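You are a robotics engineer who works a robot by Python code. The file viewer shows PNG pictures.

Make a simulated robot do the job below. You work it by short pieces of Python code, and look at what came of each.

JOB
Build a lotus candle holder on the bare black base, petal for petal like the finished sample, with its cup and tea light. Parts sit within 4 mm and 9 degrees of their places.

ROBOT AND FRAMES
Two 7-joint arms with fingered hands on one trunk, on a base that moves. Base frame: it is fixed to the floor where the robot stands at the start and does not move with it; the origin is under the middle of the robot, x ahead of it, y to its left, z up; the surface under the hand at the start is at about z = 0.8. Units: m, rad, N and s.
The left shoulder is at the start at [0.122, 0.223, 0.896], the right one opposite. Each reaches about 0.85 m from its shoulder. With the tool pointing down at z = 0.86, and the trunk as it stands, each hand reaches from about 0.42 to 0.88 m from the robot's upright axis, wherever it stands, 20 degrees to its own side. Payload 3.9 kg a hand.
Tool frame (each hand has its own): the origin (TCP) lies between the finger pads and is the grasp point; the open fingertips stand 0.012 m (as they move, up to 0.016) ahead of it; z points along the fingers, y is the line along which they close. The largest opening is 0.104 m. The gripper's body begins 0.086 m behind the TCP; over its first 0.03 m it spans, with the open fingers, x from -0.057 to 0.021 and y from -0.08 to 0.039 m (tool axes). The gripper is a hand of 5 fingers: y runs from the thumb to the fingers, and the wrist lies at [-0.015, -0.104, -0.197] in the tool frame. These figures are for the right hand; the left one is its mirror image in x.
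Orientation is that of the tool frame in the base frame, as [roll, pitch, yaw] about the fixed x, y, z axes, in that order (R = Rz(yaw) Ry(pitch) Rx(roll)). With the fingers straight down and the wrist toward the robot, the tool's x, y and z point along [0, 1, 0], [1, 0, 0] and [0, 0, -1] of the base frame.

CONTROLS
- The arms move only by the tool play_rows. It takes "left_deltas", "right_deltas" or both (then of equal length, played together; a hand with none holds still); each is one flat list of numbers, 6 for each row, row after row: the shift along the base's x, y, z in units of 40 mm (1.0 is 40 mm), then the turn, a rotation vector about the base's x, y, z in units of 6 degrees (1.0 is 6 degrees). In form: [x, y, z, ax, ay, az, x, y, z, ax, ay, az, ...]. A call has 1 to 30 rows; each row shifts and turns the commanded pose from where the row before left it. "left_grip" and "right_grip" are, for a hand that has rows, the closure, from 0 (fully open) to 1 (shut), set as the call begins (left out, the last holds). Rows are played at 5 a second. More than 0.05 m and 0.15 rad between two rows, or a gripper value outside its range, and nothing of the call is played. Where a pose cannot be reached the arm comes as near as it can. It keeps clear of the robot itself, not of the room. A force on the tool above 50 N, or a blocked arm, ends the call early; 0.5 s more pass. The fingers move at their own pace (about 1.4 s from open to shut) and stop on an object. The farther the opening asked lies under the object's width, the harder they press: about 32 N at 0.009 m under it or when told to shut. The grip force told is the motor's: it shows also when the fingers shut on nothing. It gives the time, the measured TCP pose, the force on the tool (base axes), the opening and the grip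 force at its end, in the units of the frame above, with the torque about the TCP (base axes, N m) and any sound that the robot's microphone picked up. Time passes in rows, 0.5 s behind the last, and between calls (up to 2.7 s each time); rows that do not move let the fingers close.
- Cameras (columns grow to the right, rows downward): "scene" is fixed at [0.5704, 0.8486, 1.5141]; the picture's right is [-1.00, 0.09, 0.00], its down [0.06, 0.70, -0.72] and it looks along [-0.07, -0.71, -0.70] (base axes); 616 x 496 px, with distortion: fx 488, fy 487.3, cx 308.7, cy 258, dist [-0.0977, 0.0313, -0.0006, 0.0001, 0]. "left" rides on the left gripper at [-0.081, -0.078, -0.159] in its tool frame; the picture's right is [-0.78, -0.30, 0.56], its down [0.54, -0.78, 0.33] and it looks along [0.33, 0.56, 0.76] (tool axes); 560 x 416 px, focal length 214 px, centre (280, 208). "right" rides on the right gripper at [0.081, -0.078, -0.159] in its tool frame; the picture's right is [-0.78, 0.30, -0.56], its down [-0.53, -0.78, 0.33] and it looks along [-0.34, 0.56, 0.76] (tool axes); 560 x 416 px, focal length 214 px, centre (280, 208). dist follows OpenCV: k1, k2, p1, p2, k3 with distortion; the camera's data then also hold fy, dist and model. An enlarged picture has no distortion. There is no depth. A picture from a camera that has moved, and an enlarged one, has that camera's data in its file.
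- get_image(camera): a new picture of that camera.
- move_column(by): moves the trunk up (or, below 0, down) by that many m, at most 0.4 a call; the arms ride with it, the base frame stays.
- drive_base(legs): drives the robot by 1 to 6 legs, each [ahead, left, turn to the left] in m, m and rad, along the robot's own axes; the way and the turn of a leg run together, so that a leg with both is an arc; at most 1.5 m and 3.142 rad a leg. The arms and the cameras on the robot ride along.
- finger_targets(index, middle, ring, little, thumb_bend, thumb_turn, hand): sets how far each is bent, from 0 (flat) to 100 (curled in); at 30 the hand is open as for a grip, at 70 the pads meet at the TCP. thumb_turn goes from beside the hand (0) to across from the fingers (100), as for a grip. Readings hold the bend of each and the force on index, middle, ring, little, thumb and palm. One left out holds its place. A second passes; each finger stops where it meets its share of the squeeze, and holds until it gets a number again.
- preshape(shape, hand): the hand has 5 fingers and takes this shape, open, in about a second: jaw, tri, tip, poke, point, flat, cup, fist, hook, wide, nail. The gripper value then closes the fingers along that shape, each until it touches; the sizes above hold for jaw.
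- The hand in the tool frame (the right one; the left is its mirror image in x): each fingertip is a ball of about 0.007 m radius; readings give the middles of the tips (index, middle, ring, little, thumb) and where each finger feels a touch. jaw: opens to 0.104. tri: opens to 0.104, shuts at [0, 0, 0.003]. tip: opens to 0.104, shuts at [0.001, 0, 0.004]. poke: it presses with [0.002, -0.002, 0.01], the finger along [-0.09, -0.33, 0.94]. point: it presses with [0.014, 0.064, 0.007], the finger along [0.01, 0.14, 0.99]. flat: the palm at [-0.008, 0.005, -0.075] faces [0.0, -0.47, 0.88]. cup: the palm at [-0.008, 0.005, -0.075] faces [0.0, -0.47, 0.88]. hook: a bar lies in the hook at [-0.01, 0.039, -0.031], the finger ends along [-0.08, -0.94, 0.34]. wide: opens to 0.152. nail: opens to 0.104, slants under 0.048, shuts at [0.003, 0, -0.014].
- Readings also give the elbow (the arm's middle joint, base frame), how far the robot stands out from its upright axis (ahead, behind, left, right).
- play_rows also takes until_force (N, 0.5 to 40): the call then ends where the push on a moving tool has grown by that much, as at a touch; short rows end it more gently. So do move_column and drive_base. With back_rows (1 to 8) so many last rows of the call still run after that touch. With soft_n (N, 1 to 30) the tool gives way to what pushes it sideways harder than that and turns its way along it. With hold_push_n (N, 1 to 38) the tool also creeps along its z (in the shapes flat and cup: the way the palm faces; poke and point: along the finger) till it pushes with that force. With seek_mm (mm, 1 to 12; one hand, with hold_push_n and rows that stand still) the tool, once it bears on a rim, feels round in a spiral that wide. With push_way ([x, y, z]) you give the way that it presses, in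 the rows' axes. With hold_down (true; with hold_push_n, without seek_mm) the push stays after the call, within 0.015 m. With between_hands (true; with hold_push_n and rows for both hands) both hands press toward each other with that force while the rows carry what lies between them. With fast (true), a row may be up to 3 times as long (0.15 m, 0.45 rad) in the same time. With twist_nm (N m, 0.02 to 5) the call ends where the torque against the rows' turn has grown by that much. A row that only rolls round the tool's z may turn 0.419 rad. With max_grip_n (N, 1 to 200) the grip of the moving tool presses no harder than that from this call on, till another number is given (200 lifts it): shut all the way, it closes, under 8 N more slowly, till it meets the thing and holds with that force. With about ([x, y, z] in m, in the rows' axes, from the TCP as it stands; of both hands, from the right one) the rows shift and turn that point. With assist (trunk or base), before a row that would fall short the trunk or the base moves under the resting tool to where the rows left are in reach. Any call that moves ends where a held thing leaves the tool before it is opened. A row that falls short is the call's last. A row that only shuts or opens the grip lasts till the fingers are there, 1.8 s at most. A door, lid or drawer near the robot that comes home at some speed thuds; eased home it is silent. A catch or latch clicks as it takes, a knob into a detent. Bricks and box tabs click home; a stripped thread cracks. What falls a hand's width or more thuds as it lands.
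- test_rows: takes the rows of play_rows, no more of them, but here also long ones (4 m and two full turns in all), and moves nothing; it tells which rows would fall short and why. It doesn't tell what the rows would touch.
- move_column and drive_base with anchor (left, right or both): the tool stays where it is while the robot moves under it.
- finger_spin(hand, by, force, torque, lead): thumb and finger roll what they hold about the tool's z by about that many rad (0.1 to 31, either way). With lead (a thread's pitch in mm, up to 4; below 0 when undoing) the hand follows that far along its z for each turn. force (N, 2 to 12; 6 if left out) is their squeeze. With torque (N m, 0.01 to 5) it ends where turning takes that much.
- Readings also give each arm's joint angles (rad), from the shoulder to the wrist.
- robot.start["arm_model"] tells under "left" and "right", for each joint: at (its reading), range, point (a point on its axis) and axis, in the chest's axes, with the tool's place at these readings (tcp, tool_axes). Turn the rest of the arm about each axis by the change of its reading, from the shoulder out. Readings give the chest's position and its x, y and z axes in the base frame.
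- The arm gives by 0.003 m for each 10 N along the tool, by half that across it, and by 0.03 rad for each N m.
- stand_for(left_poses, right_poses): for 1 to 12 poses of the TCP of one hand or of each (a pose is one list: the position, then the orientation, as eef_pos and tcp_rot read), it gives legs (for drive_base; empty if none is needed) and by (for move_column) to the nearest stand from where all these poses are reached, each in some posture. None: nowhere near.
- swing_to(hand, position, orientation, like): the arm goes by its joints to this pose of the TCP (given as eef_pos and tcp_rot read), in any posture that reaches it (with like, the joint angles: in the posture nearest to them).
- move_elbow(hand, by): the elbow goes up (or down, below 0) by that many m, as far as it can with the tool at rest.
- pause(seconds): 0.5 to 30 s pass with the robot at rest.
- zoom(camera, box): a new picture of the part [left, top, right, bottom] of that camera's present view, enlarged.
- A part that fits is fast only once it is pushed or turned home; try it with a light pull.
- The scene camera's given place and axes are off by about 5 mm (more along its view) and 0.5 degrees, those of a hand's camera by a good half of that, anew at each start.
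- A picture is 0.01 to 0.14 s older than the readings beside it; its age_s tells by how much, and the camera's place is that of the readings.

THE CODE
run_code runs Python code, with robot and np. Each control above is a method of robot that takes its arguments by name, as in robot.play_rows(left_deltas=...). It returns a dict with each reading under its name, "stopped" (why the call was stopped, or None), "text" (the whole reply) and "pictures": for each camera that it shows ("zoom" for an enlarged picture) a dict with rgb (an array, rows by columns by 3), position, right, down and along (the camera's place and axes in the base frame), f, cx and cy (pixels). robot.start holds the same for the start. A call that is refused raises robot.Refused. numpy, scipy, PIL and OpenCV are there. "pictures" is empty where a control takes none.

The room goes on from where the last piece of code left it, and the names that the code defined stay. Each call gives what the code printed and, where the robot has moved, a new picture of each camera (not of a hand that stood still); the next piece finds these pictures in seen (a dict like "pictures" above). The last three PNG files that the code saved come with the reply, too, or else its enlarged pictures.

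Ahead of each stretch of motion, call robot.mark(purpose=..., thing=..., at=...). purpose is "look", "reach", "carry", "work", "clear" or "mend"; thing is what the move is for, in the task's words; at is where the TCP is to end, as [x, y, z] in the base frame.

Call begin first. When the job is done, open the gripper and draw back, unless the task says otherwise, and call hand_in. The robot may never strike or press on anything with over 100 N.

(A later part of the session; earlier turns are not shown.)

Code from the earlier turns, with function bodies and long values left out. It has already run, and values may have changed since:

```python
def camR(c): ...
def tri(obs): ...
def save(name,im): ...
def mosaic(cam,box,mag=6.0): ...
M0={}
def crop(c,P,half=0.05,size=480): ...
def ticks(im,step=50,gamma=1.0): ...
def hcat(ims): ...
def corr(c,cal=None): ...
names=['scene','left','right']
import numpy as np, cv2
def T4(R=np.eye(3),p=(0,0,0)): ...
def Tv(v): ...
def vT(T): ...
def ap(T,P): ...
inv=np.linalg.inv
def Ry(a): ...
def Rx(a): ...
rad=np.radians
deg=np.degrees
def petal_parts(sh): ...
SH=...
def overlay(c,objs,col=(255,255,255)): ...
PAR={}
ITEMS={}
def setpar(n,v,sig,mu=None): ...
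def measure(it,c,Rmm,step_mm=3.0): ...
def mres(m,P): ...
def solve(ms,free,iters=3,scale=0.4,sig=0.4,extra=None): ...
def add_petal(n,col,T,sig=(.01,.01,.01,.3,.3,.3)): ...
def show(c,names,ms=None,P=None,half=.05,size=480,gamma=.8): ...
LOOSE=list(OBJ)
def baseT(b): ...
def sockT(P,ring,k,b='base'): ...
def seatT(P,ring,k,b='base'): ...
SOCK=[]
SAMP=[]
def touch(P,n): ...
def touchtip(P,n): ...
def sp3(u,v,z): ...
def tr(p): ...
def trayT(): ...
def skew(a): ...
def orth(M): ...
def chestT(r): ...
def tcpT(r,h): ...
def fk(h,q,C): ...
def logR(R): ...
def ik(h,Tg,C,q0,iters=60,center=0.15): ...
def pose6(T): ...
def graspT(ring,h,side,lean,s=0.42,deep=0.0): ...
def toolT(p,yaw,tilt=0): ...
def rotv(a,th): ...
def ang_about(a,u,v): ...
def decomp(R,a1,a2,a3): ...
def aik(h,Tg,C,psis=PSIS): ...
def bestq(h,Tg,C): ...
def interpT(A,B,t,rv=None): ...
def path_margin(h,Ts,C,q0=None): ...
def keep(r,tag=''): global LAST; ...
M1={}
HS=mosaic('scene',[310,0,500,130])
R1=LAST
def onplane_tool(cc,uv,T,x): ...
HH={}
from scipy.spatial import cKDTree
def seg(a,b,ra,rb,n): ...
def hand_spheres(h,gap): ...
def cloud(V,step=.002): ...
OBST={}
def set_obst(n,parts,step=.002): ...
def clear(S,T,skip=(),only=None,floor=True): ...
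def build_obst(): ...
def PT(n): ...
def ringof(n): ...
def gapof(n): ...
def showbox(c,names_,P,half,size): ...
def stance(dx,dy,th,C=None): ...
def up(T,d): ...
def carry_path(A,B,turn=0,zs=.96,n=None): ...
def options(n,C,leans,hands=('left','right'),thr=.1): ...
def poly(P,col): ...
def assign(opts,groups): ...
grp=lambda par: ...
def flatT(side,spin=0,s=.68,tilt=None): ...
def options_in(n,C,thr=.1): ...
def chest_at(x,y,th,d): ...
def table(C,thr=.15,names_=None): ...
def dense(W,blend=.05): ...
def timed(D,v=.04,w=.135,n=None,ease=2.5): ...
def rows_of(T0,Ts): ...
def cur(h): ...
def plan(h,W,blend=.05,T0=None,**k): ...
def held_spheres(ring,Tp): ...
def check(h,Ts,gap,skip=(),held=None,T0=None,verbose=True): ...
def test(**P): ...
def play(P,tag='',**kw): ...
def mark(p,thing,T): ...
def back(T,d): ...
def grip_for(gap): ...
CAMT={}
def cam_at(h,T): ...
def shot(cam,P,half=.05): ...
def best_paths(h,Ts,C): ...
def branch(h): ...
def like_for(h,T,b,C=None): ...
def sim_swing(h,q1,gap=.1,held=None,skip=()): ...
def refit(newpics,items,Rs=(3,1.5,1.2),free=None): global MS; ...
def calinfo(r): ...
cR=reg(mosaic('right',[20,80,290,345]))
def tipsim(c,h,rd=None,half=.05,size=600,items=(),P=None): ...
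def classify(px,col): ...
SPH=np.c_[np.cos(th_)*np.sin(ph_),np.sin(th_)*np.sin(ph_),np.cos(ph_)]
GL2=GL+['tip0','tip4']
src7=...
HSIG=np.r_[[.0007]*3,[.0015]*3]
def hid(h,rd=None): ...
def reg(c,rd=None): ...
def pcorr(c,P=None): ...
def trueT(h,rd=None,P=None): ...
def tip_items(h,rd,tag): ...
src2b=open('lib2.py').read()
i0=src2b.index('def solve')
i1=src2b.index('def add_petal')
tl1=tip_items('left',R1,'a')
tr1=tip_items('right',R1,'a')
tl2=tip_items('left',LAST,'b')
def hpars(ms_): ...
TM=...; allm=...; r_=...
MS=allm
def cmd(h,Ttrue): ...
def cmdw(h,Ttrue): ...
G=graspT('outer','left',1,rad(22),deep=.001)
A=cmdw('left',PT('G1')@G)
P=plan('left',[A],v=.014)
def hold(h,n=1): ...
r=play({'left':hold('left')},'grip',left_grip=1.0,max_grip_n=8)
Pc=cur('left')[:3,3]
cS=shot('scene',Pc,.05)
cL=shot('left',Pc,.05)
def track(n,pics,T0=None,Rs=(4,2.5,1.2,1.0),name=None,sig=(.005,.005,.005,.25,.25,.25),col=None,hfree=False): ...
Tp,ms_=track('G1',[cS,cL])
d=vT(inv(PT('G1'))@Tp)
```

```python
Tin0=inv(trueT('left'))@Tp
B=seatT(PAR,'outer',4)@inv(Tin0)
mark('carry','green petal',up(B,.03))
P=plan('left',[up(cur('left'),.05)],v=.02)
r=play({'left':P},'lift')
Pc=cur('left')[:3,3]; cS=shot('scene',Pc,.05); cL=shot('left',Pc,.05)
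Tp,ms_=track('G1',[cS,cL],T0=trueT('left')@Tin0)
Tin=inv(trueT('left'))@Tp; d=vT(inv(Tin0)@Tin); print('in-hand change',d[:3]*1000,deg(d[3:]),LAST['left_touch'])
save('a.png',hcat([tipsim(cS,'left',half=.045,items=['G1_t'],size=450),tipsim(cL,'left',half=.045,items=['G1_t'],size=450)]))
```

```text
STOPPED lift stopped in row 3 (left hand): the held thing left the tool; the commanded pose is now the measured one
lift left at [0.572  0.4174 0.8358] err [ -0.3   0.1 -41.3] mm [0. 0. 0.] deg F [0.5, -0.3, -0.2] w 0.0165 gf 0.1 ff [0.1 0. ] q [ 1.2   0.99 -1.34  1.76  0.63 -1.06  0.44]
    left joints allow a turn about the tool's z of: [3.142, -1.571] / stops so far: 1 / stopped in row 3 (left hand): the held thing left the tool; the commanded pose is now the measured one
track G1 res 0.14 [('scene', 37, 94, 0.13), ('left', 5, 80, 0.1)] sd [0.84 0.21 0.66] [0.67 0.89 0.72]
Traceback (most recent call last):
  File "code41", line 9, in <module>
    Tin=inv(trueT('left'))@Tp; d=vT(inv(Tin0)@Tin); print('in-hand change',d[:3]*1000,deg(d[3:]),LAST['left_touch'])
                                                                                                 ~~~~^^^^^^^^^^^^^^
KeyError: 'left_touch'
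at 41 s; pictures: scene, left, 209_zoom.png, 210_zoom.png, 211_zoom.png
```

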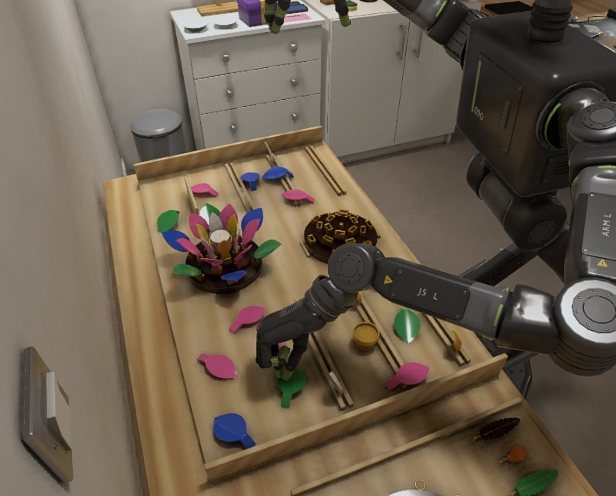

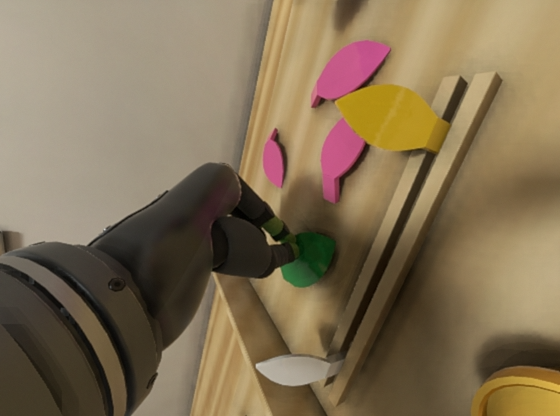

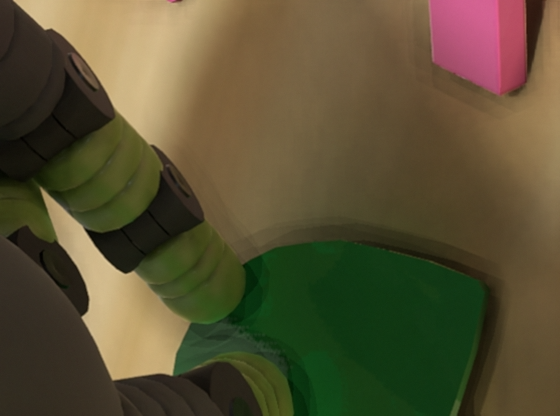

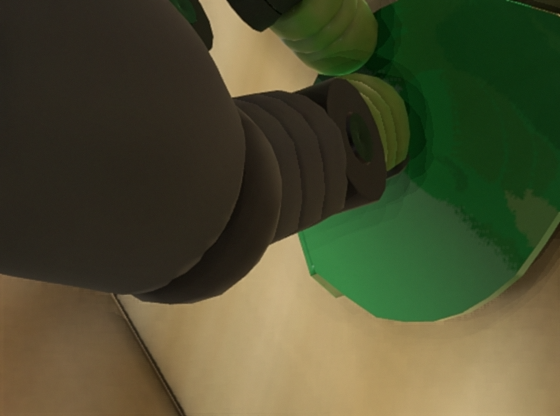

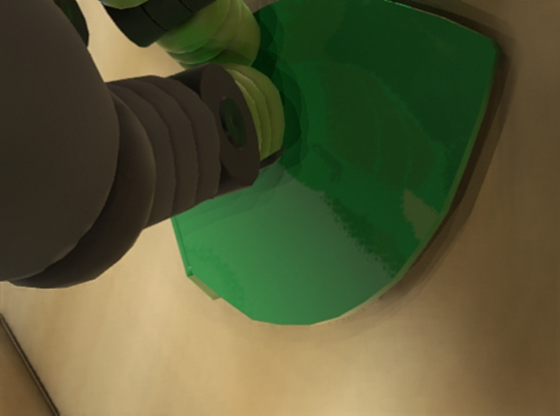

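```python
print(LAST['left_fingertips'],LAST['left_bend'],LAST['left_width'])
Pc=cur('left')[:3,3]; cS=shot('scene',Pc,.06); cL=shot('left',Pc,.06)
T0=PT('G1').copy(); T0[:3,3]+=[-.013,.003,0]
Tp,ms_=track('G1',[cS,cL],T0=T0,Rs=(6,4,2.5,1.2,1))
print(Tp[:3,3],deg(np.arctan2(-Tp[0,1],Tp[1,1])),deg(np.arccos(Tp[2,2])))
a1=tipsim(cS,'left',half=.055,items=['G1_t'],size=600); a2=tipsim(cL,'left',half=.055,items=['G1_t'],size=600)
kS=crop(pcorr(cS),Pc,.055,600); kL=crop(pcorr(cL),Pc,.055,600)
save('a.png',hcat([ticks(a1),ticks(a2)]))
```

```text
[[-0.0001, 0.0152, 0.0038], [0.0094, -0.0034, -0.0474], [0.0254, -0.007, -0.0549], [0.0373, -0.0077, -0.0622], [0.0003, -0.0176, 0.0028]] [63.0, 93.0, 95.0, 96.0, 63.0, 100.0] 0.0165
track G1 res 0.16 [('scene', 43, 96, 0.23), ('left', 45, 78, 0.11)] sd [0.27 0.18 0.18] [0.59 0.41 0.63]
[0.5712 0.4634 0.8111] -110.01221133073476 46.7689143157035
at 41 s; pictures: a.png
```

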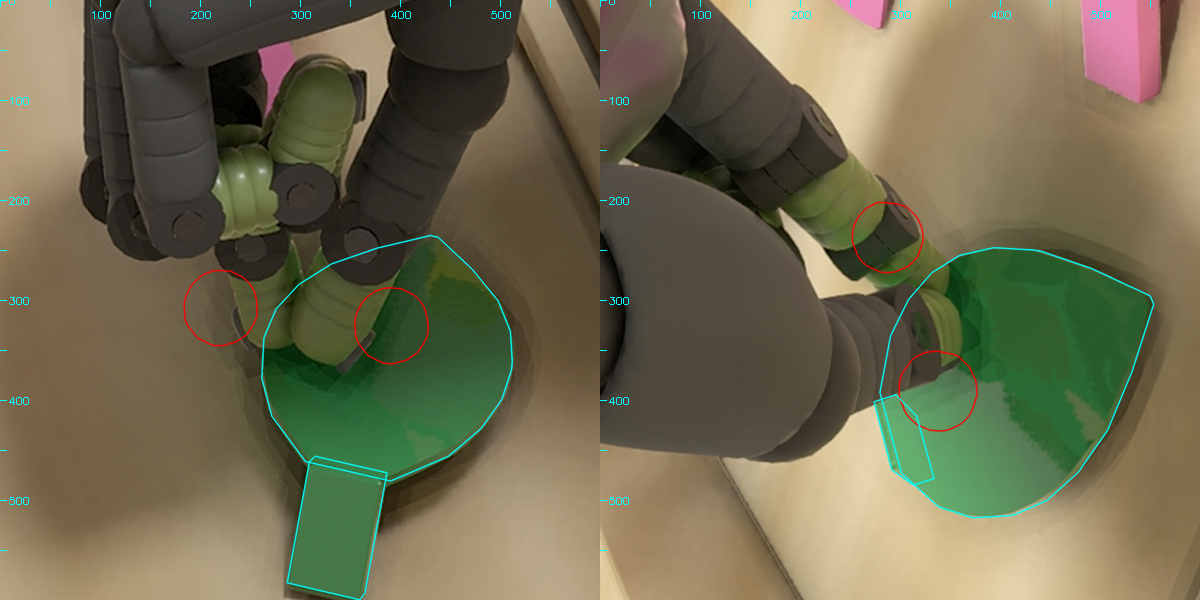

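```python
def intool(c,T):
    o=dict(c); Ti=inv(T); o['position']=ap(Ti,c['position'])
    for k in ('right','down','along'): o[k]=Ti[:3,:3]@c[k]
    return o
ca=intool(pcorr(HS),trueT('left',R1)); cb=intool(kS,trueT('left'))
for nm,u1,u2 in [('lit PIP',(431,634),(190,224)),('ring PIP',(348,650),(146,224)),('lit DIP',(527,595),(303,195))]: print(nm,tri([(ca,u1),(cb,u2)]))
cl=intool(kL,trueT('left'))
for nm,u,x in [('thumb IP',(360,245),.009),('index DIP',(250,247),.007),('thumb tip',(325,330),0),('index tip',(267,318),0)]: print(nm,onplane_tool(kS,u,trueT('left'),x))
def hand_spheres(h,gap):
    yi=gap/2+.007; yt=-gap/2-.0085
    mi=np.array([0,.036,-.078]); ti=np.array([0,yi,.004]); di=ti+[0,.005-.06*max(0,gap-.04),-.018]; pi_=(mi*.4+di*.6)+[0,.004,0]
    mt=np.array([0,-.036,-.085]); tt=np.array([0,yt,.003]); dt=tt+[0,-.010+.15*gap,-.020]; pt=mt*.5+dt*.5+[0,-.004,0]
    S=[seg(ti,di,.0066,.008,5),seg(tt,dt,.0077,.009,5),seg(di,pi_,.0085,.010,4),seg(pi_,mi,.010,.011,5),seg(dt,pt,.0095,.012,4),seg(pt,mt,.012,.017,4)]
    for m,p,d,t in [((.013,.036,-.08),(.012,.032,-.029),(.011,.008,-.031),(.009,-.004,-.047)),((.028,.031,-.08),(.028,.022,-.033),(.027,0,-.038),(.025,-.007,-.055)),((.044,.02,-.08),(.043,.012,-.042),(.04,-.004,-.048),(.036,-.008,-.062))]:
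        S+=[seg(m,p,.01,.0095,5),seg(p,d,.0095,.008,3),seg(d,t,.008,.007,2)]
    for x in (-.003,.017,.037): S.append(seg((x,.018,-.098),(x*.6+.006,-.06,-.14),.022,.03,5))
    S.append(seg((.015,-.06,-.14),(.015,-.104,-.197),.04,.055,3)); S.append(np.array([[-.081,-.078,-.159,.025]]))
    S=np.vstack(S)
    if h=='right': S[:,0]*=-1
    return S
PINCH=T4(Rx(rad(2.0)),(0,-.0010,.0033))
def stemT(side,lean,zp=.016):
    z=np.array([np.sin(lean),0,-np.cos(lean)]); y=np.array([0,side,0.]); x=np.cross(y,z)
    return T4(np.c_[x,y,z],(0,0,zp))@inv(PINCH)
for ring in ('outer','mid'):
    tr_=cKDTree(cloud(petal_parts(PAR['sh_'+ring])[1],.0007))
    for zp in (.0145,.016,.0175):
        s='%s zp %.4f blade clearance (gap14,gap22):'%(ring,zp)
        for lean in (10,20,30,40,50):
            G=stemT(1,rad(lean),zp); s+='  %d:'%lean
            for gap in (.011,.022):
                S=hand_spheres('right',gap); s+=' %.1f'%((tr_.query(ap(G,S[:,:3]))[0]-S[:,3]).min()*1000)
        print(s)
for ring in ('outer','mid'):
    for h in ('right','left'):
        s='%s %s at socket (tips / rest):'%(ring,'A' if h=='right' else 'B')
        for lean in (10,20,30,40,50):
            T=seatT(PAR,ring,0)@stemT(1,rad(lean)); S=hand_spheres(h,.014)
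            s+='  %d: %.1f/%.1f'%(lean,clear(S[:10],T,only=('base',))[0]*1000,clear(S[10:],T,only=('base',))[0]*1000)
        print(s)
```

```text
lit PIP (array([ 0.0467,  0.0126, -0.0416]), array([0.6, 0.6]))
ring PIP (array([ 0.0321,  0.0234, -0.0318]), array([0.3, 0.3]))
lit DIP (array([ 0.0379, -0.0059, -0.0442]), array([1.1, 1.1]))
thumb IP [ 0.009  -0.0122 -0.0189]
index DIP [ 0.007   0.0088 -0.0144]
thumb tip [ 0.     -0.005   0.0058]
index tip [0.     0.0062 0.0048]
outer zp 0.0145 blade clearance (gap14,gap22):  10: -1.7 1.4  20: -0.7 2.6  30: -0.1 3.3  40: 0.5 3.9  50: 1.1 4.3
outer zp 0.0160 blade clearance (gap14,gap22):  10: -2.1 0.9  20: -1.5 2.0  30: -0.8 2.5  40: -0.2 3.1  50: -0.2 3.1
outer zp 0.0175 blade clearance (gap14,gap22):  10: -2.7 0.5  20: -2.1 1.3  30: -1.4 1.9  40: -1.4 2.1  50: -1.4 2.0
mid zp 0.0145 blade clearance (gap14,gap22):  10: -7.1 -7.1  20: -0.7 -0.4  30: 0.1 4.0  40: 0.6 4.5  50: 1.1 4.9
mid zp 0.0160 blade clearance (gap14,gap22):  10: -5.8 -5.8  20: -1.2 0.6  30: -0.7 3.2  40: -0.2 3.7  50: -0.0 3.9
mid zp 0.0175 blade clearance (gap14,gap22):  10: -4.5 -4.5  20: -1.9 1.7  30: -1.5 2.5  40: -1.2 3.0  50: -1.2 2.9
outer A at socket (tips / rest):  10: -0.7/10.9  20: -0.7/8.2  30: -0.7/5.4  40: -0.6/2.5  50: -0.6/-0.4
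outer B at socket (tips / rest):  10: -0.7/8.9  20: -0.7/1.4  30: -0.7/-6.1  40: -0.6/-7.8  50: -0.6/-9.0
mid A at socket (tips / rest):  10: -0.6/9.7  20: -0.6/7.4  30: -0.6/4.8  40: -0.5/2.1  50: -0.6/-0.8
mid B at socket (tips / rest):  10: -0.6/9.7  20: -0.6/7.4  30: -0.6/4.0  40: -0.5/-5.5  50: -0.6/-7.7
at 41 s; pictures: none, as the robot has not moved
```

```python
VER=[0]; ONTRAY=set(LOOSE); PLACED={}
def renew(n,T,sig=(.004,.004,.004,.15,.15,.15)):
    VER[0]+=1; nm='%s_v%d'%(n,VER[0]); ITEMS[n]=add_petal(nm,ITEMS[n]['col'],T,sig); return nm
def rest_con(n,tip=True):
    it=ITEMS[n]
    def f(P):
        st,bl=it['fn'](P); z=P['tray'][0]; r=[(st[2,2]-z)/.0002,(st[3,2]-z)/.0002]
        return np.array(r+([(bl[:,2].min()-z)/.0003] if tip else []))
    return (f,it['deps']+['tray'])
def locate(hs,pics,free=(),extra=(),Rs=(3,1.5,1.0),items=None,keepms=True):
    "pose error of the hands at this stop, from known things in the pictures"
    global MS
    pics=[c for c in pics if c is not None]; its=list(items if items is not None else list(ONTRAY)+SAMP+SOCK+list(PLACED))
    VER[0]+=1; tips=sum([tip_items(h,LAST,str(VER[0])) for h in hs],[])
    fr=[hid(h) for h in hs]+list(free)
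    for Rmm in Rs:
        ms_=[m for m in (measure(ITEMS[n],c,Rmm,2.5) for n in its for c in pics) if m and len(m['I'])>=6]
        ms_+=[m for m in (measure(ITEMS[n],c,Rmm) for n in tips for c in pics if c['name']=='scene') if m]
        r=solve(ms_,fr,2,scale=Rmm/4,extra=list(extra))
    print('locate res %.2f n %d'%r[:2],[(h,(PAR[hid(h)][:3]*1000).round(2).tolist(),deg(PAR[hid(h)][3:]).round(2).tolist()) for h in hs],
          [(m['it']['name'][-6:],m['c']['name'][0],len(m['I']),round(float(np.median(abs(mres(m,PAR)))),2)) for m in ms_ if not m['it']['name'].startswith(('x_','s_'))])
    return ms_
nm=renew('G1',Tp)
cL2=reg(mosaic('left',[255,70,460,400]))
ms_=locate(['left'],[cS,cL2],free=[nm],extra=[rest_con('G1')],items=list(ONTRAY))
set_obst('G1',ITEMS['G1']['fn'](PAR))
T=PT('G1'); print(T[:3,3],deg(np.arctan2(-T[0,1],T[1,1])),deg(np.arccos(T[2,2])))
G=stemT(1,rad(17),.0165); A=cmdw('left',PT('G1')@G)
P=plan('left',[up(cur('left'),.012),back(A,.028),back(A,.02)],blend=.01,v=.012); check('left',P,.024)
P2=plan('left',[A],T0=P[-1],v=.008); check('left',P2,.024,T0=P[-1])
print([x[:2] for x in best_paths('left',carry_path(A,seatT(PAR,'outer',4)@G)[0],chestT(LAST))])
```

```text
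locate res 0.10 n 289 [('left', [0.34, -0.65, -0.91], [-0.01, 0.01, 0.04])] [('G1_v1', 's', 36, 0.11), ('G1_v1', 'l', 35, 0.12), ('P2', 'l', 55, 0.1), ('P3', 's', 16, 0.29), ('P3', 'l', 61, 0.07), ('Y1', 'l', 45, 0.11), ('W1', 'l', 26, 0.1), ('P1', 'l', 31, 0.13)]
[0.5711 0.464  0.812 ] -110.29671932651495 47.30631676593585
left rows 6 hand clear 2.8 G1 @0.5 | margin 0.66
left rows 5 hand clear 0.2 G1 @2.5
[(0.25, 2), (0.25, 3)]
at 41 s; pictures: 228_zoom.png, 229_zoom.png, 230_zoom.png
```

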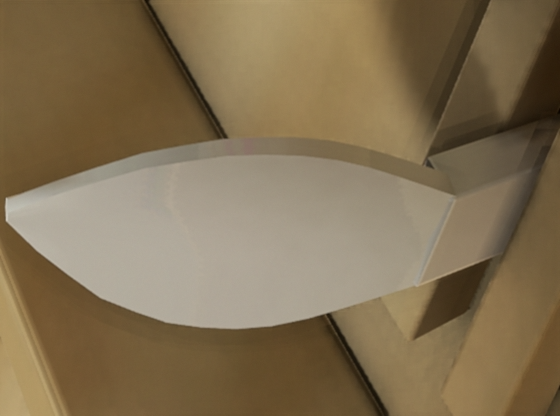

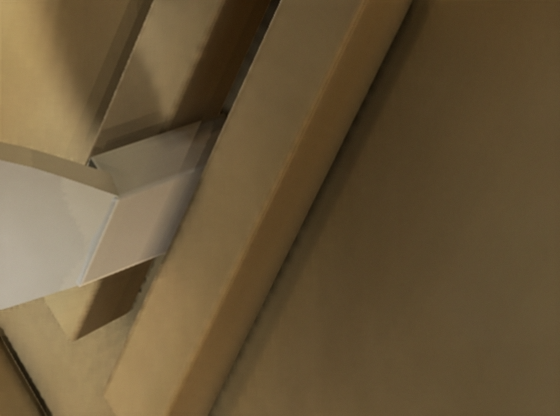

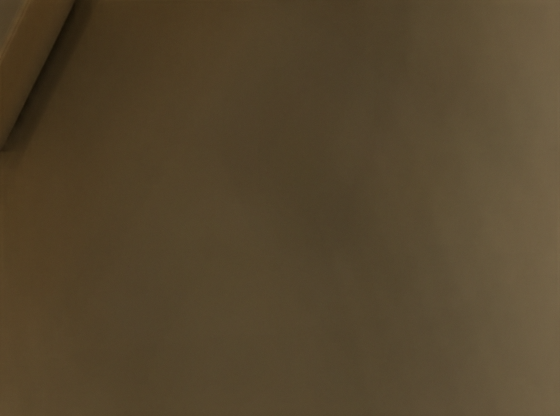

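```python
P=plan('left',[up(cur('left'),.012),up(A,.024),A],blend=[.01,.012],v=.011); check('left',P,.026)
mark('mend','green petal',A)
r=play({'left':P},'to stem',left_grip=grip_for(.026))
print(r['left_fingertips'])
def look_grasp(h,n,free=True,extra=None,half=.05,size=450,other=None):
    Pc=ap(PT(n),[.01,0,.03]); cS=shot('scene',Pc,half); cH=shot(h,Pc,half); pics=[cS,cH]
    if other: pics.append(shot(other,Pc,half))
    ms_=locate([h],pics,free=[ITEMS[n]['name']] if free else [],extra=extra or [],items=list(ONTRAY))
    tp=ap(inv(PT(n))@trueT(h),np.array(LAST[h+'_fingertips'])[[0,4]]); print('tips in petal (mm)',(tp*1000).round(1).tolist())
    save('a.png',hcat([tipsim(c,h,half=.04,items=[n],size=size,P=ap(PT(n),[.006,0,.024])) for c in pics if c is not None]))
    return tp
tp=look_grasp('left','G1',free=False)
```

```text
left rows 8 hand clear 2.2 G1 @8.0 | margin 0.66
to stem left at [0.5677 0.4509 0.8242] err [-0.2  0.2 -0.9] mm [-0.1 -0.2  0.2] deg F [0.7, 0.3, -0.7] w 0.0252 gf 0.1 ff [0. 0.] q [ 1.15  1.08 -1.34  1.76  0.58 -0.88  0.33]
    left joints allow a turn about the tool's z of: [3.142, -3.84] / stops so far: 1
[[0.0001, 0.0199, 0.0044], [0.0097, -0.0027, -0.047], [0.0247, -0.0074, -0.0556], [0.036, -0.0079, -0.0626], [0.0, -0.0209, 0.0031]]
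locate res 0.25 n 61 [('left', [0.52, -1.04, -0.89], [-0.02, 0.02, 0.03])] [('G1_v1', 's', 31, 0.15), ('G1_v1', 'l', 41, 0.16), ('B1', 's', 10, 0.21), ('left_0', 's', 13, 0.48), ('left_4', 's', 7, 0.53)]
tips in petal (mm) [[0.3, 20.2, 15.3], [0.7, -20.6, 15.2]]
at 43 s; pictures: scene, left, a.png
```

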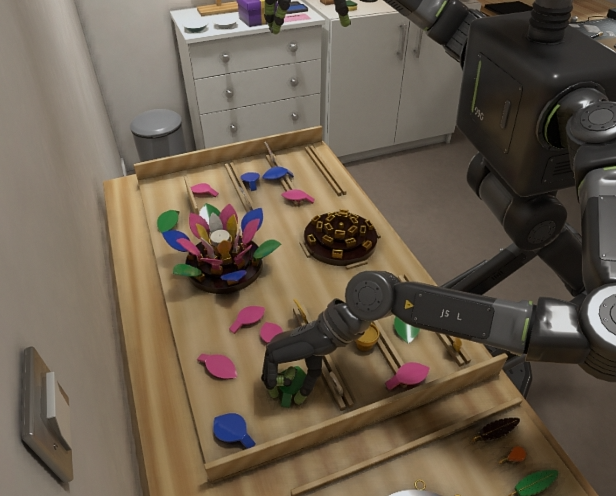

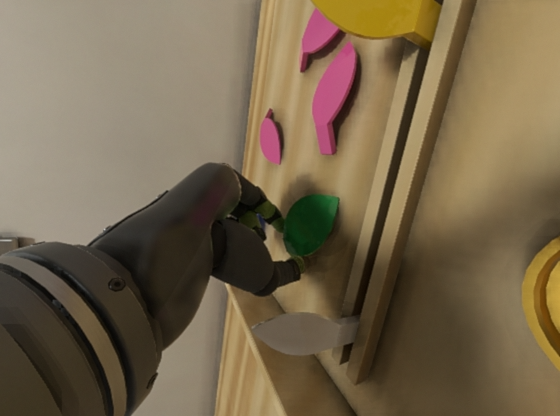

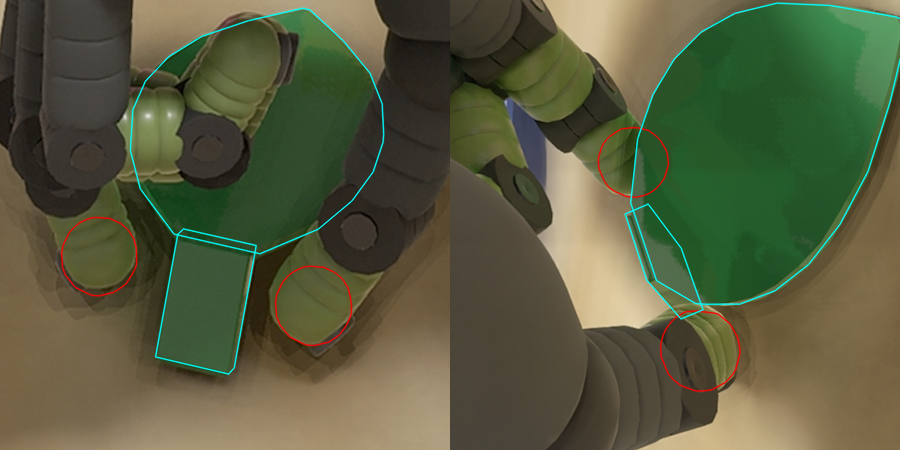

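```python
A=cmdw('left',PT('G1')@G); print((A[:3,3]-cur('left')[:3,3])*1000)
mark('mend','green petal',A)
r=play({'left':[A]*5},'grip',left_grip=1.0,max_grip_n=5)
print(r['left_fingertips'],r.get('left_touch'))
T_old=PT('G1').copy(); renew('G1',T_old)
tp=look_grasp('left','G1')
d=vT(inv(T_old)@PT('G1')); print('moved',d[:3]*1000,deg(d[3:]))
```

```text
[ 0.5424 -0.5663  0.872 ]
grip left at [0.5681 0.4485 0.8246] err [-0.1 -1.8 -0.5] mm [-0.1 -0.2 -0.3] deg F [0.4, -0.2, 0.9] w 0.0083 gf 3.1 ff [4.  3.9] q [ 1.15  1.08 -1.34  1.76  0.59 -0.87  0.32]
    left joints allow a turn about the tool's z of: [3.142, -3.84] / stops so far: 1
[[-0.0005, 0.0111, 0.0044], [0.0099, -0.0023, -0.0517], [0.0249, -0.0077, -0.0609], [0.0361, -0.0069, -0.0663], [0.0, -0.015, 0.003]] [[-0.0016, 0.0073, 0.0017], None, None, None, [-0.0022, -0.0086, 0.0009]]
locate res 0.18 n 74 [('left', [0.6, 0.68, 0.67], [0.01, -0.0, -0.0])] [('G1_v4', 's', 14, 0.08), ('G1_v4', 'l', 35, 0.12), ('B1', 's', 10, 0.21), ('left_0', 's', 15, 0.31), ('left_4', 's', 10, 0.26)]
tips in petal (mm) [[1.1, 12.3, 16.1], [3.4, -13.7, 14.2]]
moved [0.3724 1.0518 0.468 ] [-4.6979 -1.4224 -6.4687]
at 45 s; pictures: scene, left, a.png
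```

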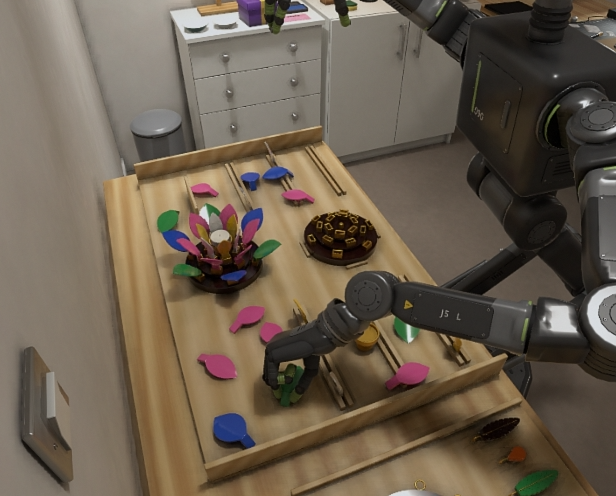

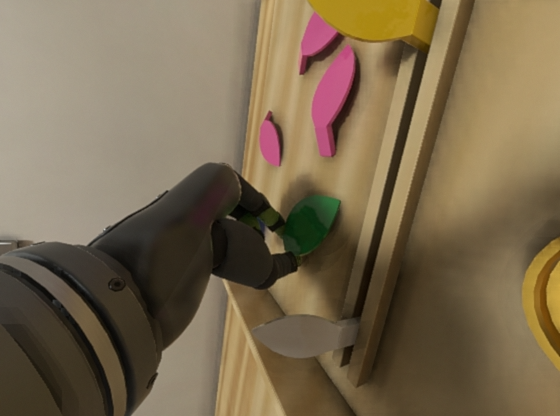

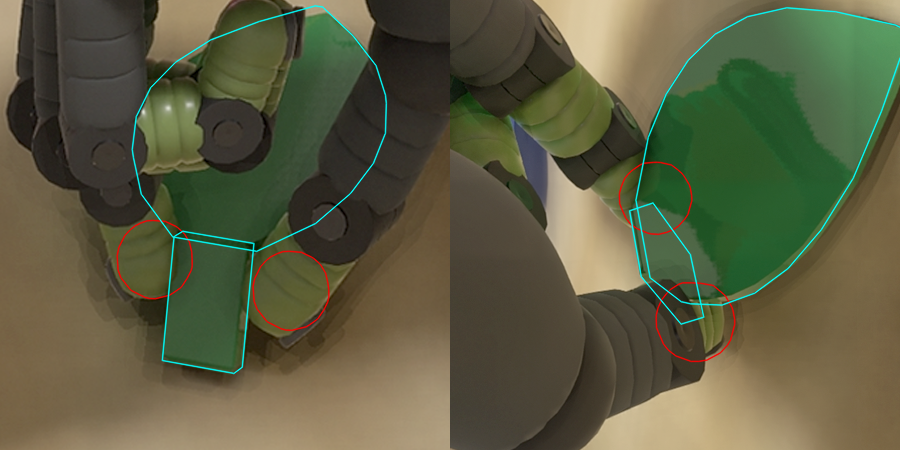

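```python
Tin0=inv(trueT('left'))@PT('G1')
P=plan('left',[up(cur('left'),.045)],v=.012)
mark('carry','green petal',P[-1])
r=play({'left':P},'lift')
print(r['left_fingertips'],r.get('left_touch'))
ONTRAY.discard('G1'); OBST.pop('G1',None)
def look_held(h,n,Tin,others=(),half=.055,size=450,items=None,Rs=(4,2.5,1.3,1.0),extra_pics=()):
    renew(n,trueT(h)@Tin,(.003,.003,.003,.2,.2,.2))
    Pc=ap(PT(n),[.012,0,.022]); pics=[shot(c,Pc,half) for c in ('scene',h)+tuple(others)]
    its=[n]+(list(ONTRAY) if items is None else items)
    ms_=locate([h]+list(others),pics+list(extra_pics),free=[ITEMS[n]['name']],items=its,Rs=Rs)
    Tn=inv(trueT(h))@PT(n); d=vT(inv(Tin)@Tn)
    tp=ap(inv(Tn),np.array(LAST[h+'_fingertips'])[[0,4]]); print('in-hand change',(d[:3]*1000).round(1),deg(d[3:]).round(1),'tips in petal',(tp*1000).round(1).tolist())
    save('a.png',hcat([tipsim(c,h,half=.045,items=[n],size=size,P=ap(PT(n),[.012,0,.022])) for c in pics if c is not None]))
    return Tn,pics,ms_
Tin,pics,ms_=look_held('left','G1',Tin0)
```

```text
lift left at [0.5705 0.4489 0.8702] err [2.4 0.4 0.6] mm [ 0.   0.  -0.1] deg F [-0.7, 0.1, 0.6] w 0.0082 gf 3.0 ff [3.6 3.7] q [ 1.23  1.1  -1.3   1.8   0.69 -0.95  0.25]
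    left joints allow a turn about the tool's z of: [3.142, -1.745] / stops so far: 1
[[-0.0005, 0.0111, 0.0044], [0.0091, -0.0035, -0.0525], [0.0243, -0.0055, -0.0611], [0.0373, -0.0069, -0.0666], [-0.0011, -0.0154, 0.0032]] [[-0.0023, 0.0066, 0.0028], None, None, None, [-0.0012, -0.0085, 0.0024]]
locate res 0.16 n 97 [('left', [0.64, -0.12, 0.52], [-0.05, 0.01, 0.01])] [('G1_v6', 's', 13, 0.08), ('G1_v6', 'l', 32, 0.17), ('B1', 'l', 23, 0.15), ('P2', 's', 9, 0.12), ('left_0', 's', 15, 0.16), ('left_4', 's', 14, 0.19)]
in-hand change [ 0.3 -0.5 -0.3] [ 0.4  5.5 -1.6] tips in petal [[-1.1, 12.9, 16.4], [3.3, -13.2, 15.0]]
at 46 s; pictures: scene, left, a.png
```

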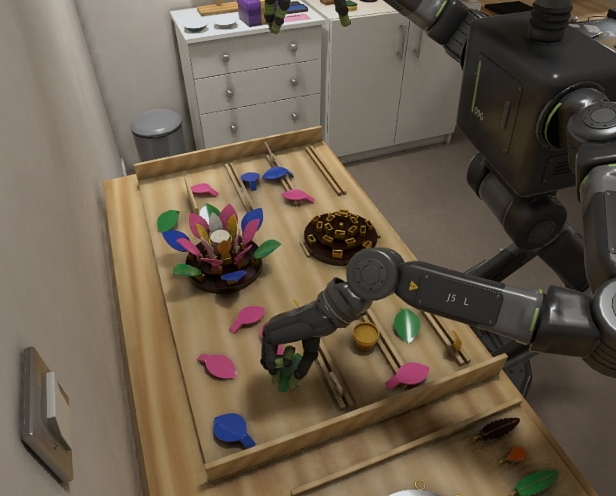

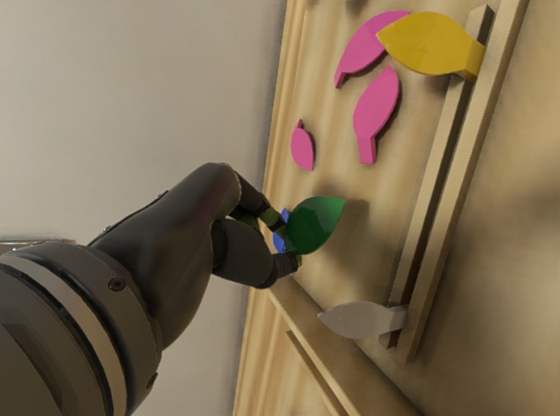

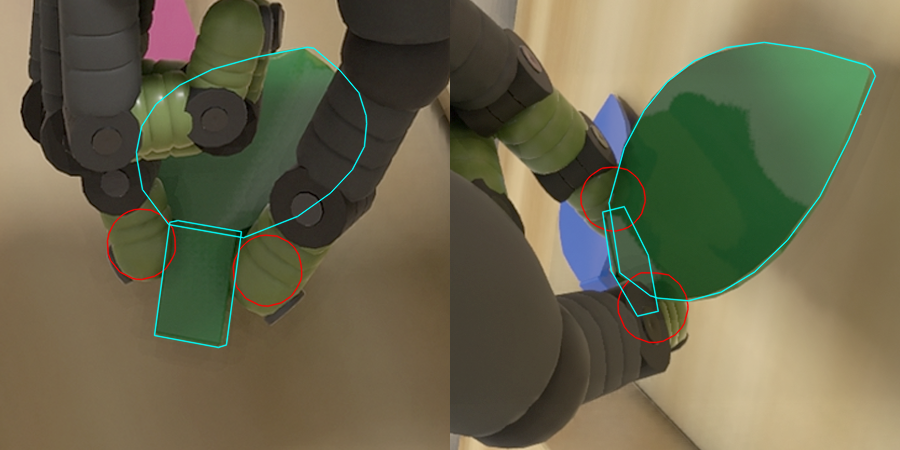

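```python
r=keep(robot.pause(seconds=4),'pause'); print(r['time_s'],r['left_eef_pos'],r['left_fingertips'],r.get('left_touch'),r['left_finger forces'],r['left_force'])
Tin,pics,ms_=look_held('left','G1',Tin)
```

```text
50.1 [0.5705, 0.4488, 0.87] [[-0.0005, 0.0111, 0.0044], [0.0091, -0.0035, -0.0525], [0.0243, -0.0055, -0.0611], [0.0373, -0.0069, -0.0666], [-0.0011, -0.0154, 0.0032]] [[-0.0015, 0.0069, 0.0015], None, None, None, [-0.0022, -0.0103, 0.0021]] [3.6, 0.1, 0.0, 0.0, 3.8, 0.1] [-0.2, 0.9, 0.3]
locate res 0.13 n 96 [('left', [0.82, -0.23, 0.21], [-0.04, 0.02, 0.0])] [('G1_v8', 's', 14, 0.08), ('G1_v8', 'l', 31, 0.13), ('B1', 'l', 23, 0.1), ('P2', 's', 8, 0.05), ('left_0', 's', 14, 0.2), ('left_4', 's', 14, 0.16)]
in-hand change [-0.4 -0.1  0. ] [0.7 1.2 1.4] tips in petal [[-0.7, 13.2, 16.2], [3.0, -13.0, 15.2]]
at 50 s; pictures: scene, a.png
```

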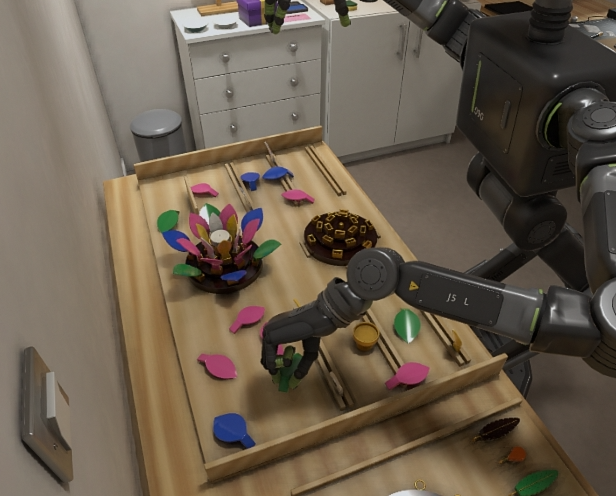

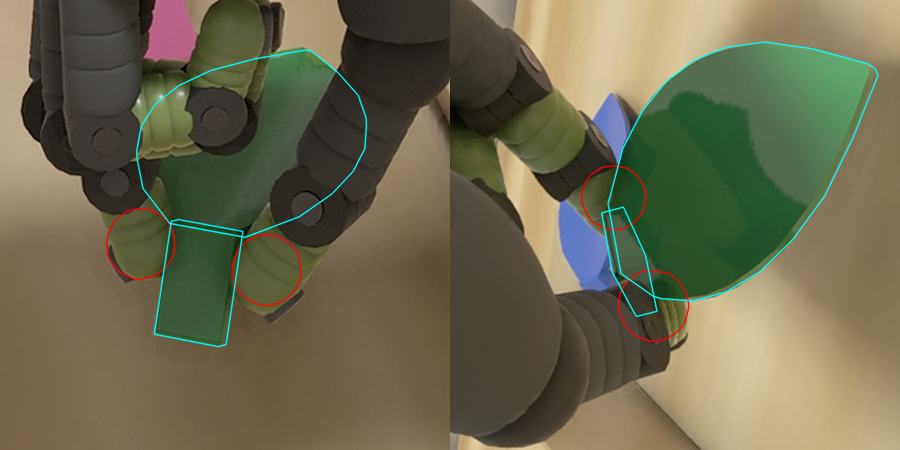

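```python
def hand_now(h):
    S=hand_spheres(h,.011); return S
def plan_carry(h,n,ring,k,Tin,hover=.022,zs=.935,turn=0,T0=None,via=None):
    B=cmdw(h,seatT(PAR,ring,k)@inv(Tin)); A=cur(h) if T0 is None else T0
    H=up(B,hover); W,dy=carry_path(A,H,turn,zs=zs)
    W=W[1:-1]; n_=len(W)
    pa=np.r_[A[:2,3],zs]; pb=np.r_[H[:2,3],max(zs-.01,H[2,3]+.03)]
    for i,w in enumerate(W):
        t=i/(n_-1); w[:3,3]=pa*(1-t)+pb*t
        if via is not None: w[:3,3]+=4*t*(1-t)*np.array(via)
    P=plan(h,W+[H],blend=.04,T0=T0,v=.04,w=.14)
    G=inv(Tin); print('lean at socket %.1f'%deg(np.arctan2(G[0,2],-G[2,2])),'yaw turn %.0f'%deg(dy),'seated clearance',[(round(x[0]*1000,1),x[1]) for x in (clear(hand_now(h)[:10],B),clear(hand_now(h)[10:],B))])
    check(h,P,.011,held=held_spheres(ring,Tin),T0=T0)
    return P
P=plan_carry('left','G1','outer',4,Tin); print(test(left=P))
```

```text
lean at socket 21.7 yaw turn 15 seated clearance [(np.float64(-3.0), 'base'), (np.float64(0.8), 'base')]
left rows 16 hand clear 17.7 base @16.0 | held clear 11.0 base @16.0 | margin 0.18
every row is in reach
left fingertips at the last pose, as now bent (base frame): [[0.421, 0.02, 0.867], [0.407, 0.053, 0.915], [0.406, 0.07, 0.917], [0.406, 0.084, 0.916], [0.395, 0.024, 0.866]]
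at 50 s; pictures: scene
```

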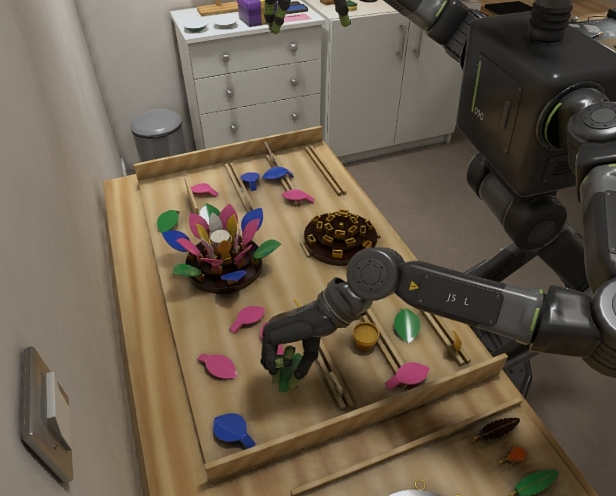

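```python
mark('carry','green petal',P[-1])
r=play({'left':P},'carry'); print(r.get('left_touch'))
def rel(n,ring,k):
    d=inv(seatT(PAR,ring,k))@PT(n); v=vT(d); print('%s vs seat: pos (out,side,up) %s mm rot %s deg'%(n,(v[:3]*1000).round(2),deg(v[3:]).round(1))); return v
def look_sock(h,n,ring,k,Tin,others=(),size=450,Rs=(4,2.5,1.3,1.0)):
    renew(n,trueT(h)@Tin,(.002,.002,.002,.12,.12,.12))
    Pc=(ap(PT(n),[.015,0,.025])+sockT(PAR,ring,k)[:3,3])/2; pics=[shot(c,Pc,.07 if c==h else .06) for c in ('scene',h)+tuple(others)]
    ms_=locate([h]+list(others),pics,free=[ITEMS[n]['name']],items=[n]+SOCK+list(PLACED),Rs=Rs)
    print('socket points',[(c['name'],sum(len(m['I']) for m in ms_ if m['c'] is c and m['it']['name'].startswith('s_'))) for c in pics if c is not None])
    Tn=inv(trueT(h))@PT(n); d=vT(inv(Tin)@Tn)
    tp=ap(inv(Tn),np.array(LAST[h+'_fingertips'])[[0,4]]); print('in-hand change',(d[:3]*1000).round(1),deg(d[3:]).round(1),'tips in petal',(tp*1000).round(1).tolist())
    rel(n,ring,k)
    save('a.png',hcat([tipsim(c,h,half=.05,items=[n,'s_%s%d'%(ring,k)],size=size,P=Pc) for c in pics if c is not None]))
    return Tn,pics,ms_
Tin,pics,ms_=look_sock('left','G1','outer',4,Tin,others=('right',),size=550)
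```

```text
carry left at [0.41   0.025  0.8713] err [-2.1  1.9  1.3] mm [ 0.4  0.4 -0.1] deg F [0.1, 0.4, -1.0] w 0.0081 gf 3.2 ff [3.7 3.5] q [ 1.04  0.5  -1.35  2.3   0.44 -1.38  1.52]
    left joints allow a turn about the tool's z of: [1.047, -1.396] / stops so far: 1
[[-0.0021, 0.0061, 0.0033], None, None, None, [-0.0017, -0.0091, 0.0028]]
locate res 0.08 n 146 [('left', [-0.22, -0.03, 0.31], [-0.01, 0.0, -0.03]), ('right', [0.42, -0.57, 0.26], [0.05, 0.04, 0.01])] [('G1_v10', 'l', 52, 0.06), ('G1_v10', 'r', 56, 0.08), ('left_4', 's', 3, 0.31)]
socket points [('scene', 195), ('left', 35), ('right', 0)]
in-hand change [-1.9  1.6 -0.3] [-0.1  2.5  2.2] tips in petal [[0.9, 11.5, 16.6], [3.6, -13.0, 16.1]]
G1 vs seat: pos (out,side,up) [-2.16 -0.93 22.55] mm rot [-0.6  2.7  2.1] deg
at 54 s; pictures: scene, left, a.png
```

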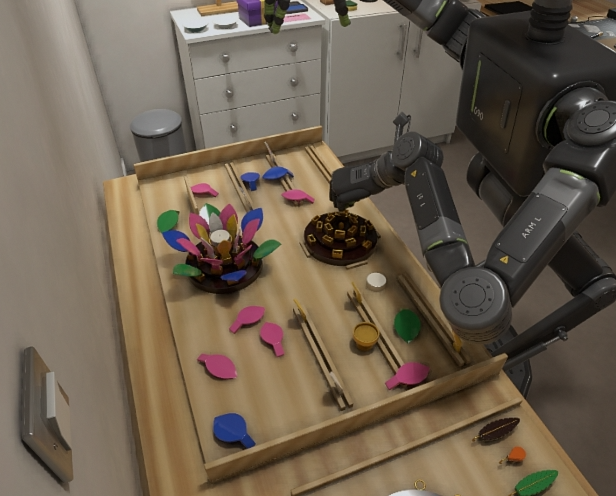

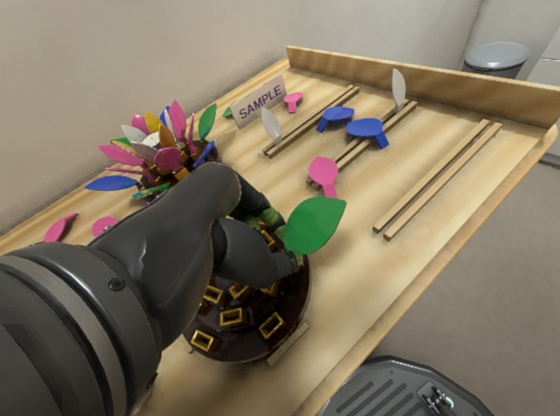

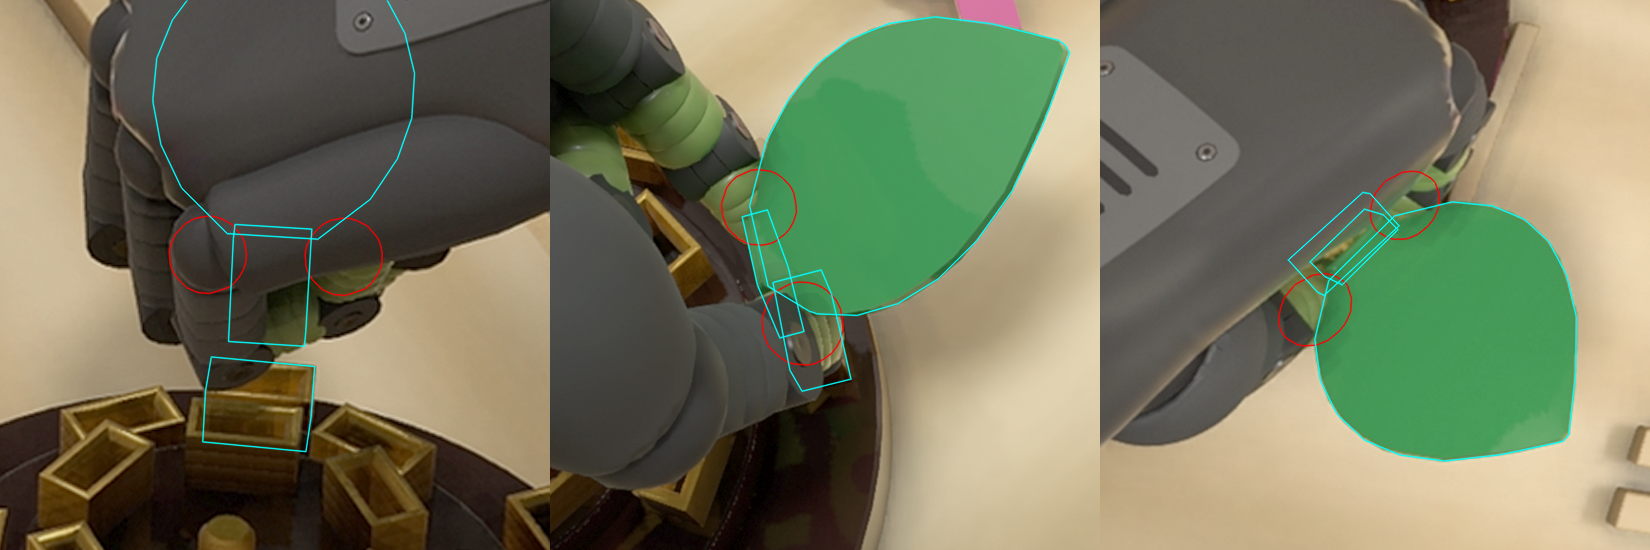

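```python
def wide(h,mag=3.0):
    return reg(mosaic(h,[0,0,560,416],mag))
def look_sock(h,n,ring,k,Tin,others=(),size=450,Rs=(4,2.5,1.3,1.0),img=True):
    renew(n,trueT(h)@Tin,(.002,.002,.002,.12,.12,.12))
    Pc=(ap(PT(n),[.015,0,.025])+sockT(PAR,ring,k)[:3,3])/2
    W=[wide(c) for c in (h,)+tuple(others)]; pics=[shot(c,Pc,.06) for c in ('scene',h)+tuple(others)]
    known=[x for x in list(ONTRAY)+SAMP+SOCK+list(PLACED) if x!=n]
    for Rmm in (2.5,1.5,1.0):
        m0=[m for m in (measure(ITEMS[x],c,Rmm,3) for x in known for c in W) if m and len(m['I'])>=6]
        solve(m0,[hid(c) for c in (h,)+tuple(others)],2,scale=Rmm/4,extra=[])
    it=ITEMS[n]; it['occ']=[x for x in PLACED if x!=n]
    for Rmm in Rs:
        m1=[m for m in (measure(it,c,Rmm,2) for c in pics if c is not None) if m and len(m['I'])>=6]
        r=solve(m1,[it['name']],3,scale=Rmm/4,extra=[])
    print('hands',[(c['name'],sum(len(m['I']) for m in m0 if m['c'] is c),(PAR[c['pid']][:3]*1000).round(1).tolist()) for c in W],'petal',[(m['c']['name'],len(m['I']),round(float(np.median(abs(mres(m,PAR)))),2)) for m in m1],'sd',(r[2][it['name']][:3]*1000).round(2))
    Tn=inv(trueT(h))@PT(n); d=vT(inv(Tin)@Tn)
    tp=ap(inv(Tn),np.array(LAST[h+'_fingertips'])[[0,4]]); print('in-hand change',(d[:3]*1000).round(1),deg(d[3:]).round(1),'tips in petal',(tp*1000).round(1).tolist())
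    rel(n,ring,k)
    save('a.png',hcat([tipsim(c,h,half=.05,items=[n,'s_%s%d'%(ring,k)],size=size,P=Pc) for c in pics if c is not None]) if img else np.zeros((8,8,3),np.uint8))
    return Tn,pics,m1
Tin,pics,ms_=look_sock('left','G1','outer',4,Tin,others=('right',),img=False)
```

```text
hands [('left', 834, [-0.9, -0.4, -0.4]), ('right', 1308, [-0.2, -1.9, -0.5])] petal [('left', 56, 0.09), ('right', 71, 0.1)] sd [0.29 0.28 0.25]
in-hand change [-0.  -0.2  0.4] [-0.2  0.2 -0.2] tips in petal [[0.9, 11.7, 16.3], [3.6, -12.8, 15.7]]
G1 vs seat: pos (out,side,up) [-1.79 -1.54 23.83] mm rot [-0.8  3.   1.9] deg
at 54 s; pictures: a.png
```

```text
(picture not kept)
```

```python
def seat_cmd(h,ring,k,Tin,dz): return cmdw(h,up(seatT(PAR,ring,k),dz)@inv(Tin))
P=plan('left',[seat_cmd('left','outer',4,Tin,.0135)],v=.006,w=.04)
mark('carry','green petal',P[-1]); r=play({'left':P},'align')
Tin,pics,ms_=look_sock('left','G1','outer',4,Tin,others=('right',),img=False)
```

```text
align left at [0.4106 0.0227 0.86  ] err [-0.4 -1.2 -1. ] mm [ 0.1 -0.3  0.2] deg F [0.4, -0.1, -0.1] w 0.0081 gf 3.2 ff [3.6 3.6] q [ 1.    0.54 -1.35  2.28  0.41 -1.26  1.5 ]
    left joints allow a turn about the tool's z of: [1.047, -1.571] / stops so far: 1
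hands [('left', 857, [-1.2, -0.8, 0.6]), ('right', 1308, [-0.1, -1.9, -0.6])] petal [('left', 58, 0.1), ('right', 71, 0.09)] sd [0.27 0.27 0.24]
in-hand change [-1.5  1.9  1. ] [ 0.2 -0.1  0. ] tips in petal [[2.4, 9.8, 15.2], [5.2, -14.7, 14.8]]
G1 vs seat: pos (out,side,up) [ 0.38  1.62 12.7 ] mm rot [0.4 0.1 0.2] deg
at 56 s; pictures: scene, left, a.png
```

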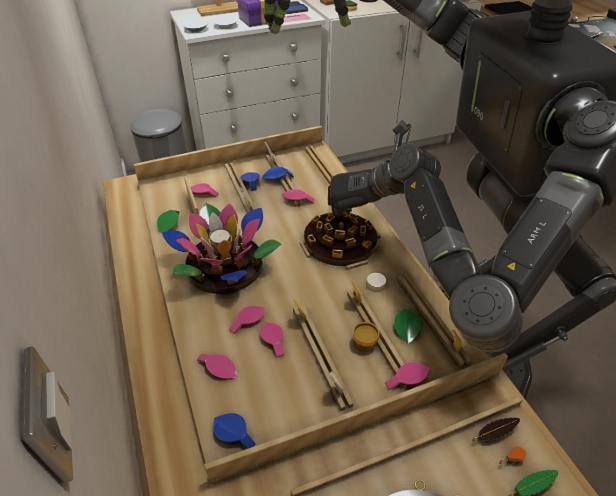

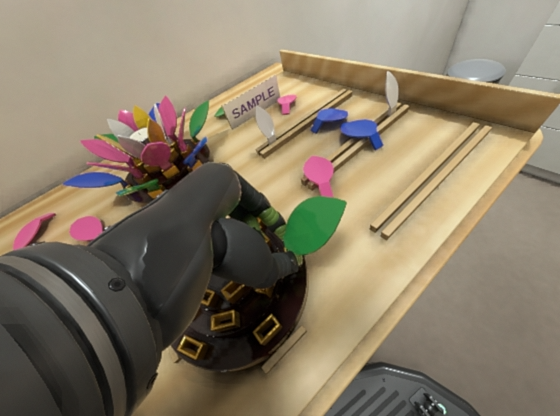

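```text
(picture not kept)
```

```python
def picT(c): return T4(camR(c).T,c['position'])@inv(CAMT[c['name']])
for c in pics[1:]+[cL,cR,M1['left'],M1['right'],M0['left'],HH['left'],cL2]:
    d=vT(inv(c['T'])@picT(c)); print(c['name'],(d[:3]*1000).round(2),deg(d[3:]).round(2))
for i in range(3):
    z=robot.zoom(camera='left',box=[280,190,373,259]); print(z['pictures']['zoom']['position'],z['pictures']['zoom']['along'],z.get('left_eef_pos'))
g=robot.get_image(camera='left'); print([k for k in g if k!='pictures'],g['pictures']['left']['position'])
save('a.png',np.zeros((8,8,3),np.uint8))
```

```text
left [ 0.14  2.51 -0.9 ] [-0.16 -0.02  0.03]
right [-0.71  0.29  0.34] [ 0.05 -0.03 -0.01]
left [-2.48  0.87  0.72] [-0.19 -0.16 -0.09]
right [-0.78 -0.29 -2.3 ] [ 0.07 -0.01 -0.  ]
left [-1.46  0.65  1.41] [-0.01 -0.02 -0.03]
right [-1.51 -1.36  0.27] [ 0.14 -0.11  0.05]
left [-0.  0.  0.] [-0. -0.  0.]
left [-1.47  0.66  1.41] [-0.01 -0.02 -0.02]
left [-2.48  0.87  0.72] [-0.19 -0.16 -0.09]
[0.3174 0.0316 1.0307] [ 0.6222 -0.11   -0.775 ] None
[0.3174 0.0316 1.0307] [ 0.6222 -0.11   -0.775 ] None
[0.3174 0.0316 1.0307] [ 0.6222 -0.11   -0.775 ] None
['stopped', 'text', 'taken'] [0.3174 0.0316 1.0307]
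at 56 s; pictures: a.png
```

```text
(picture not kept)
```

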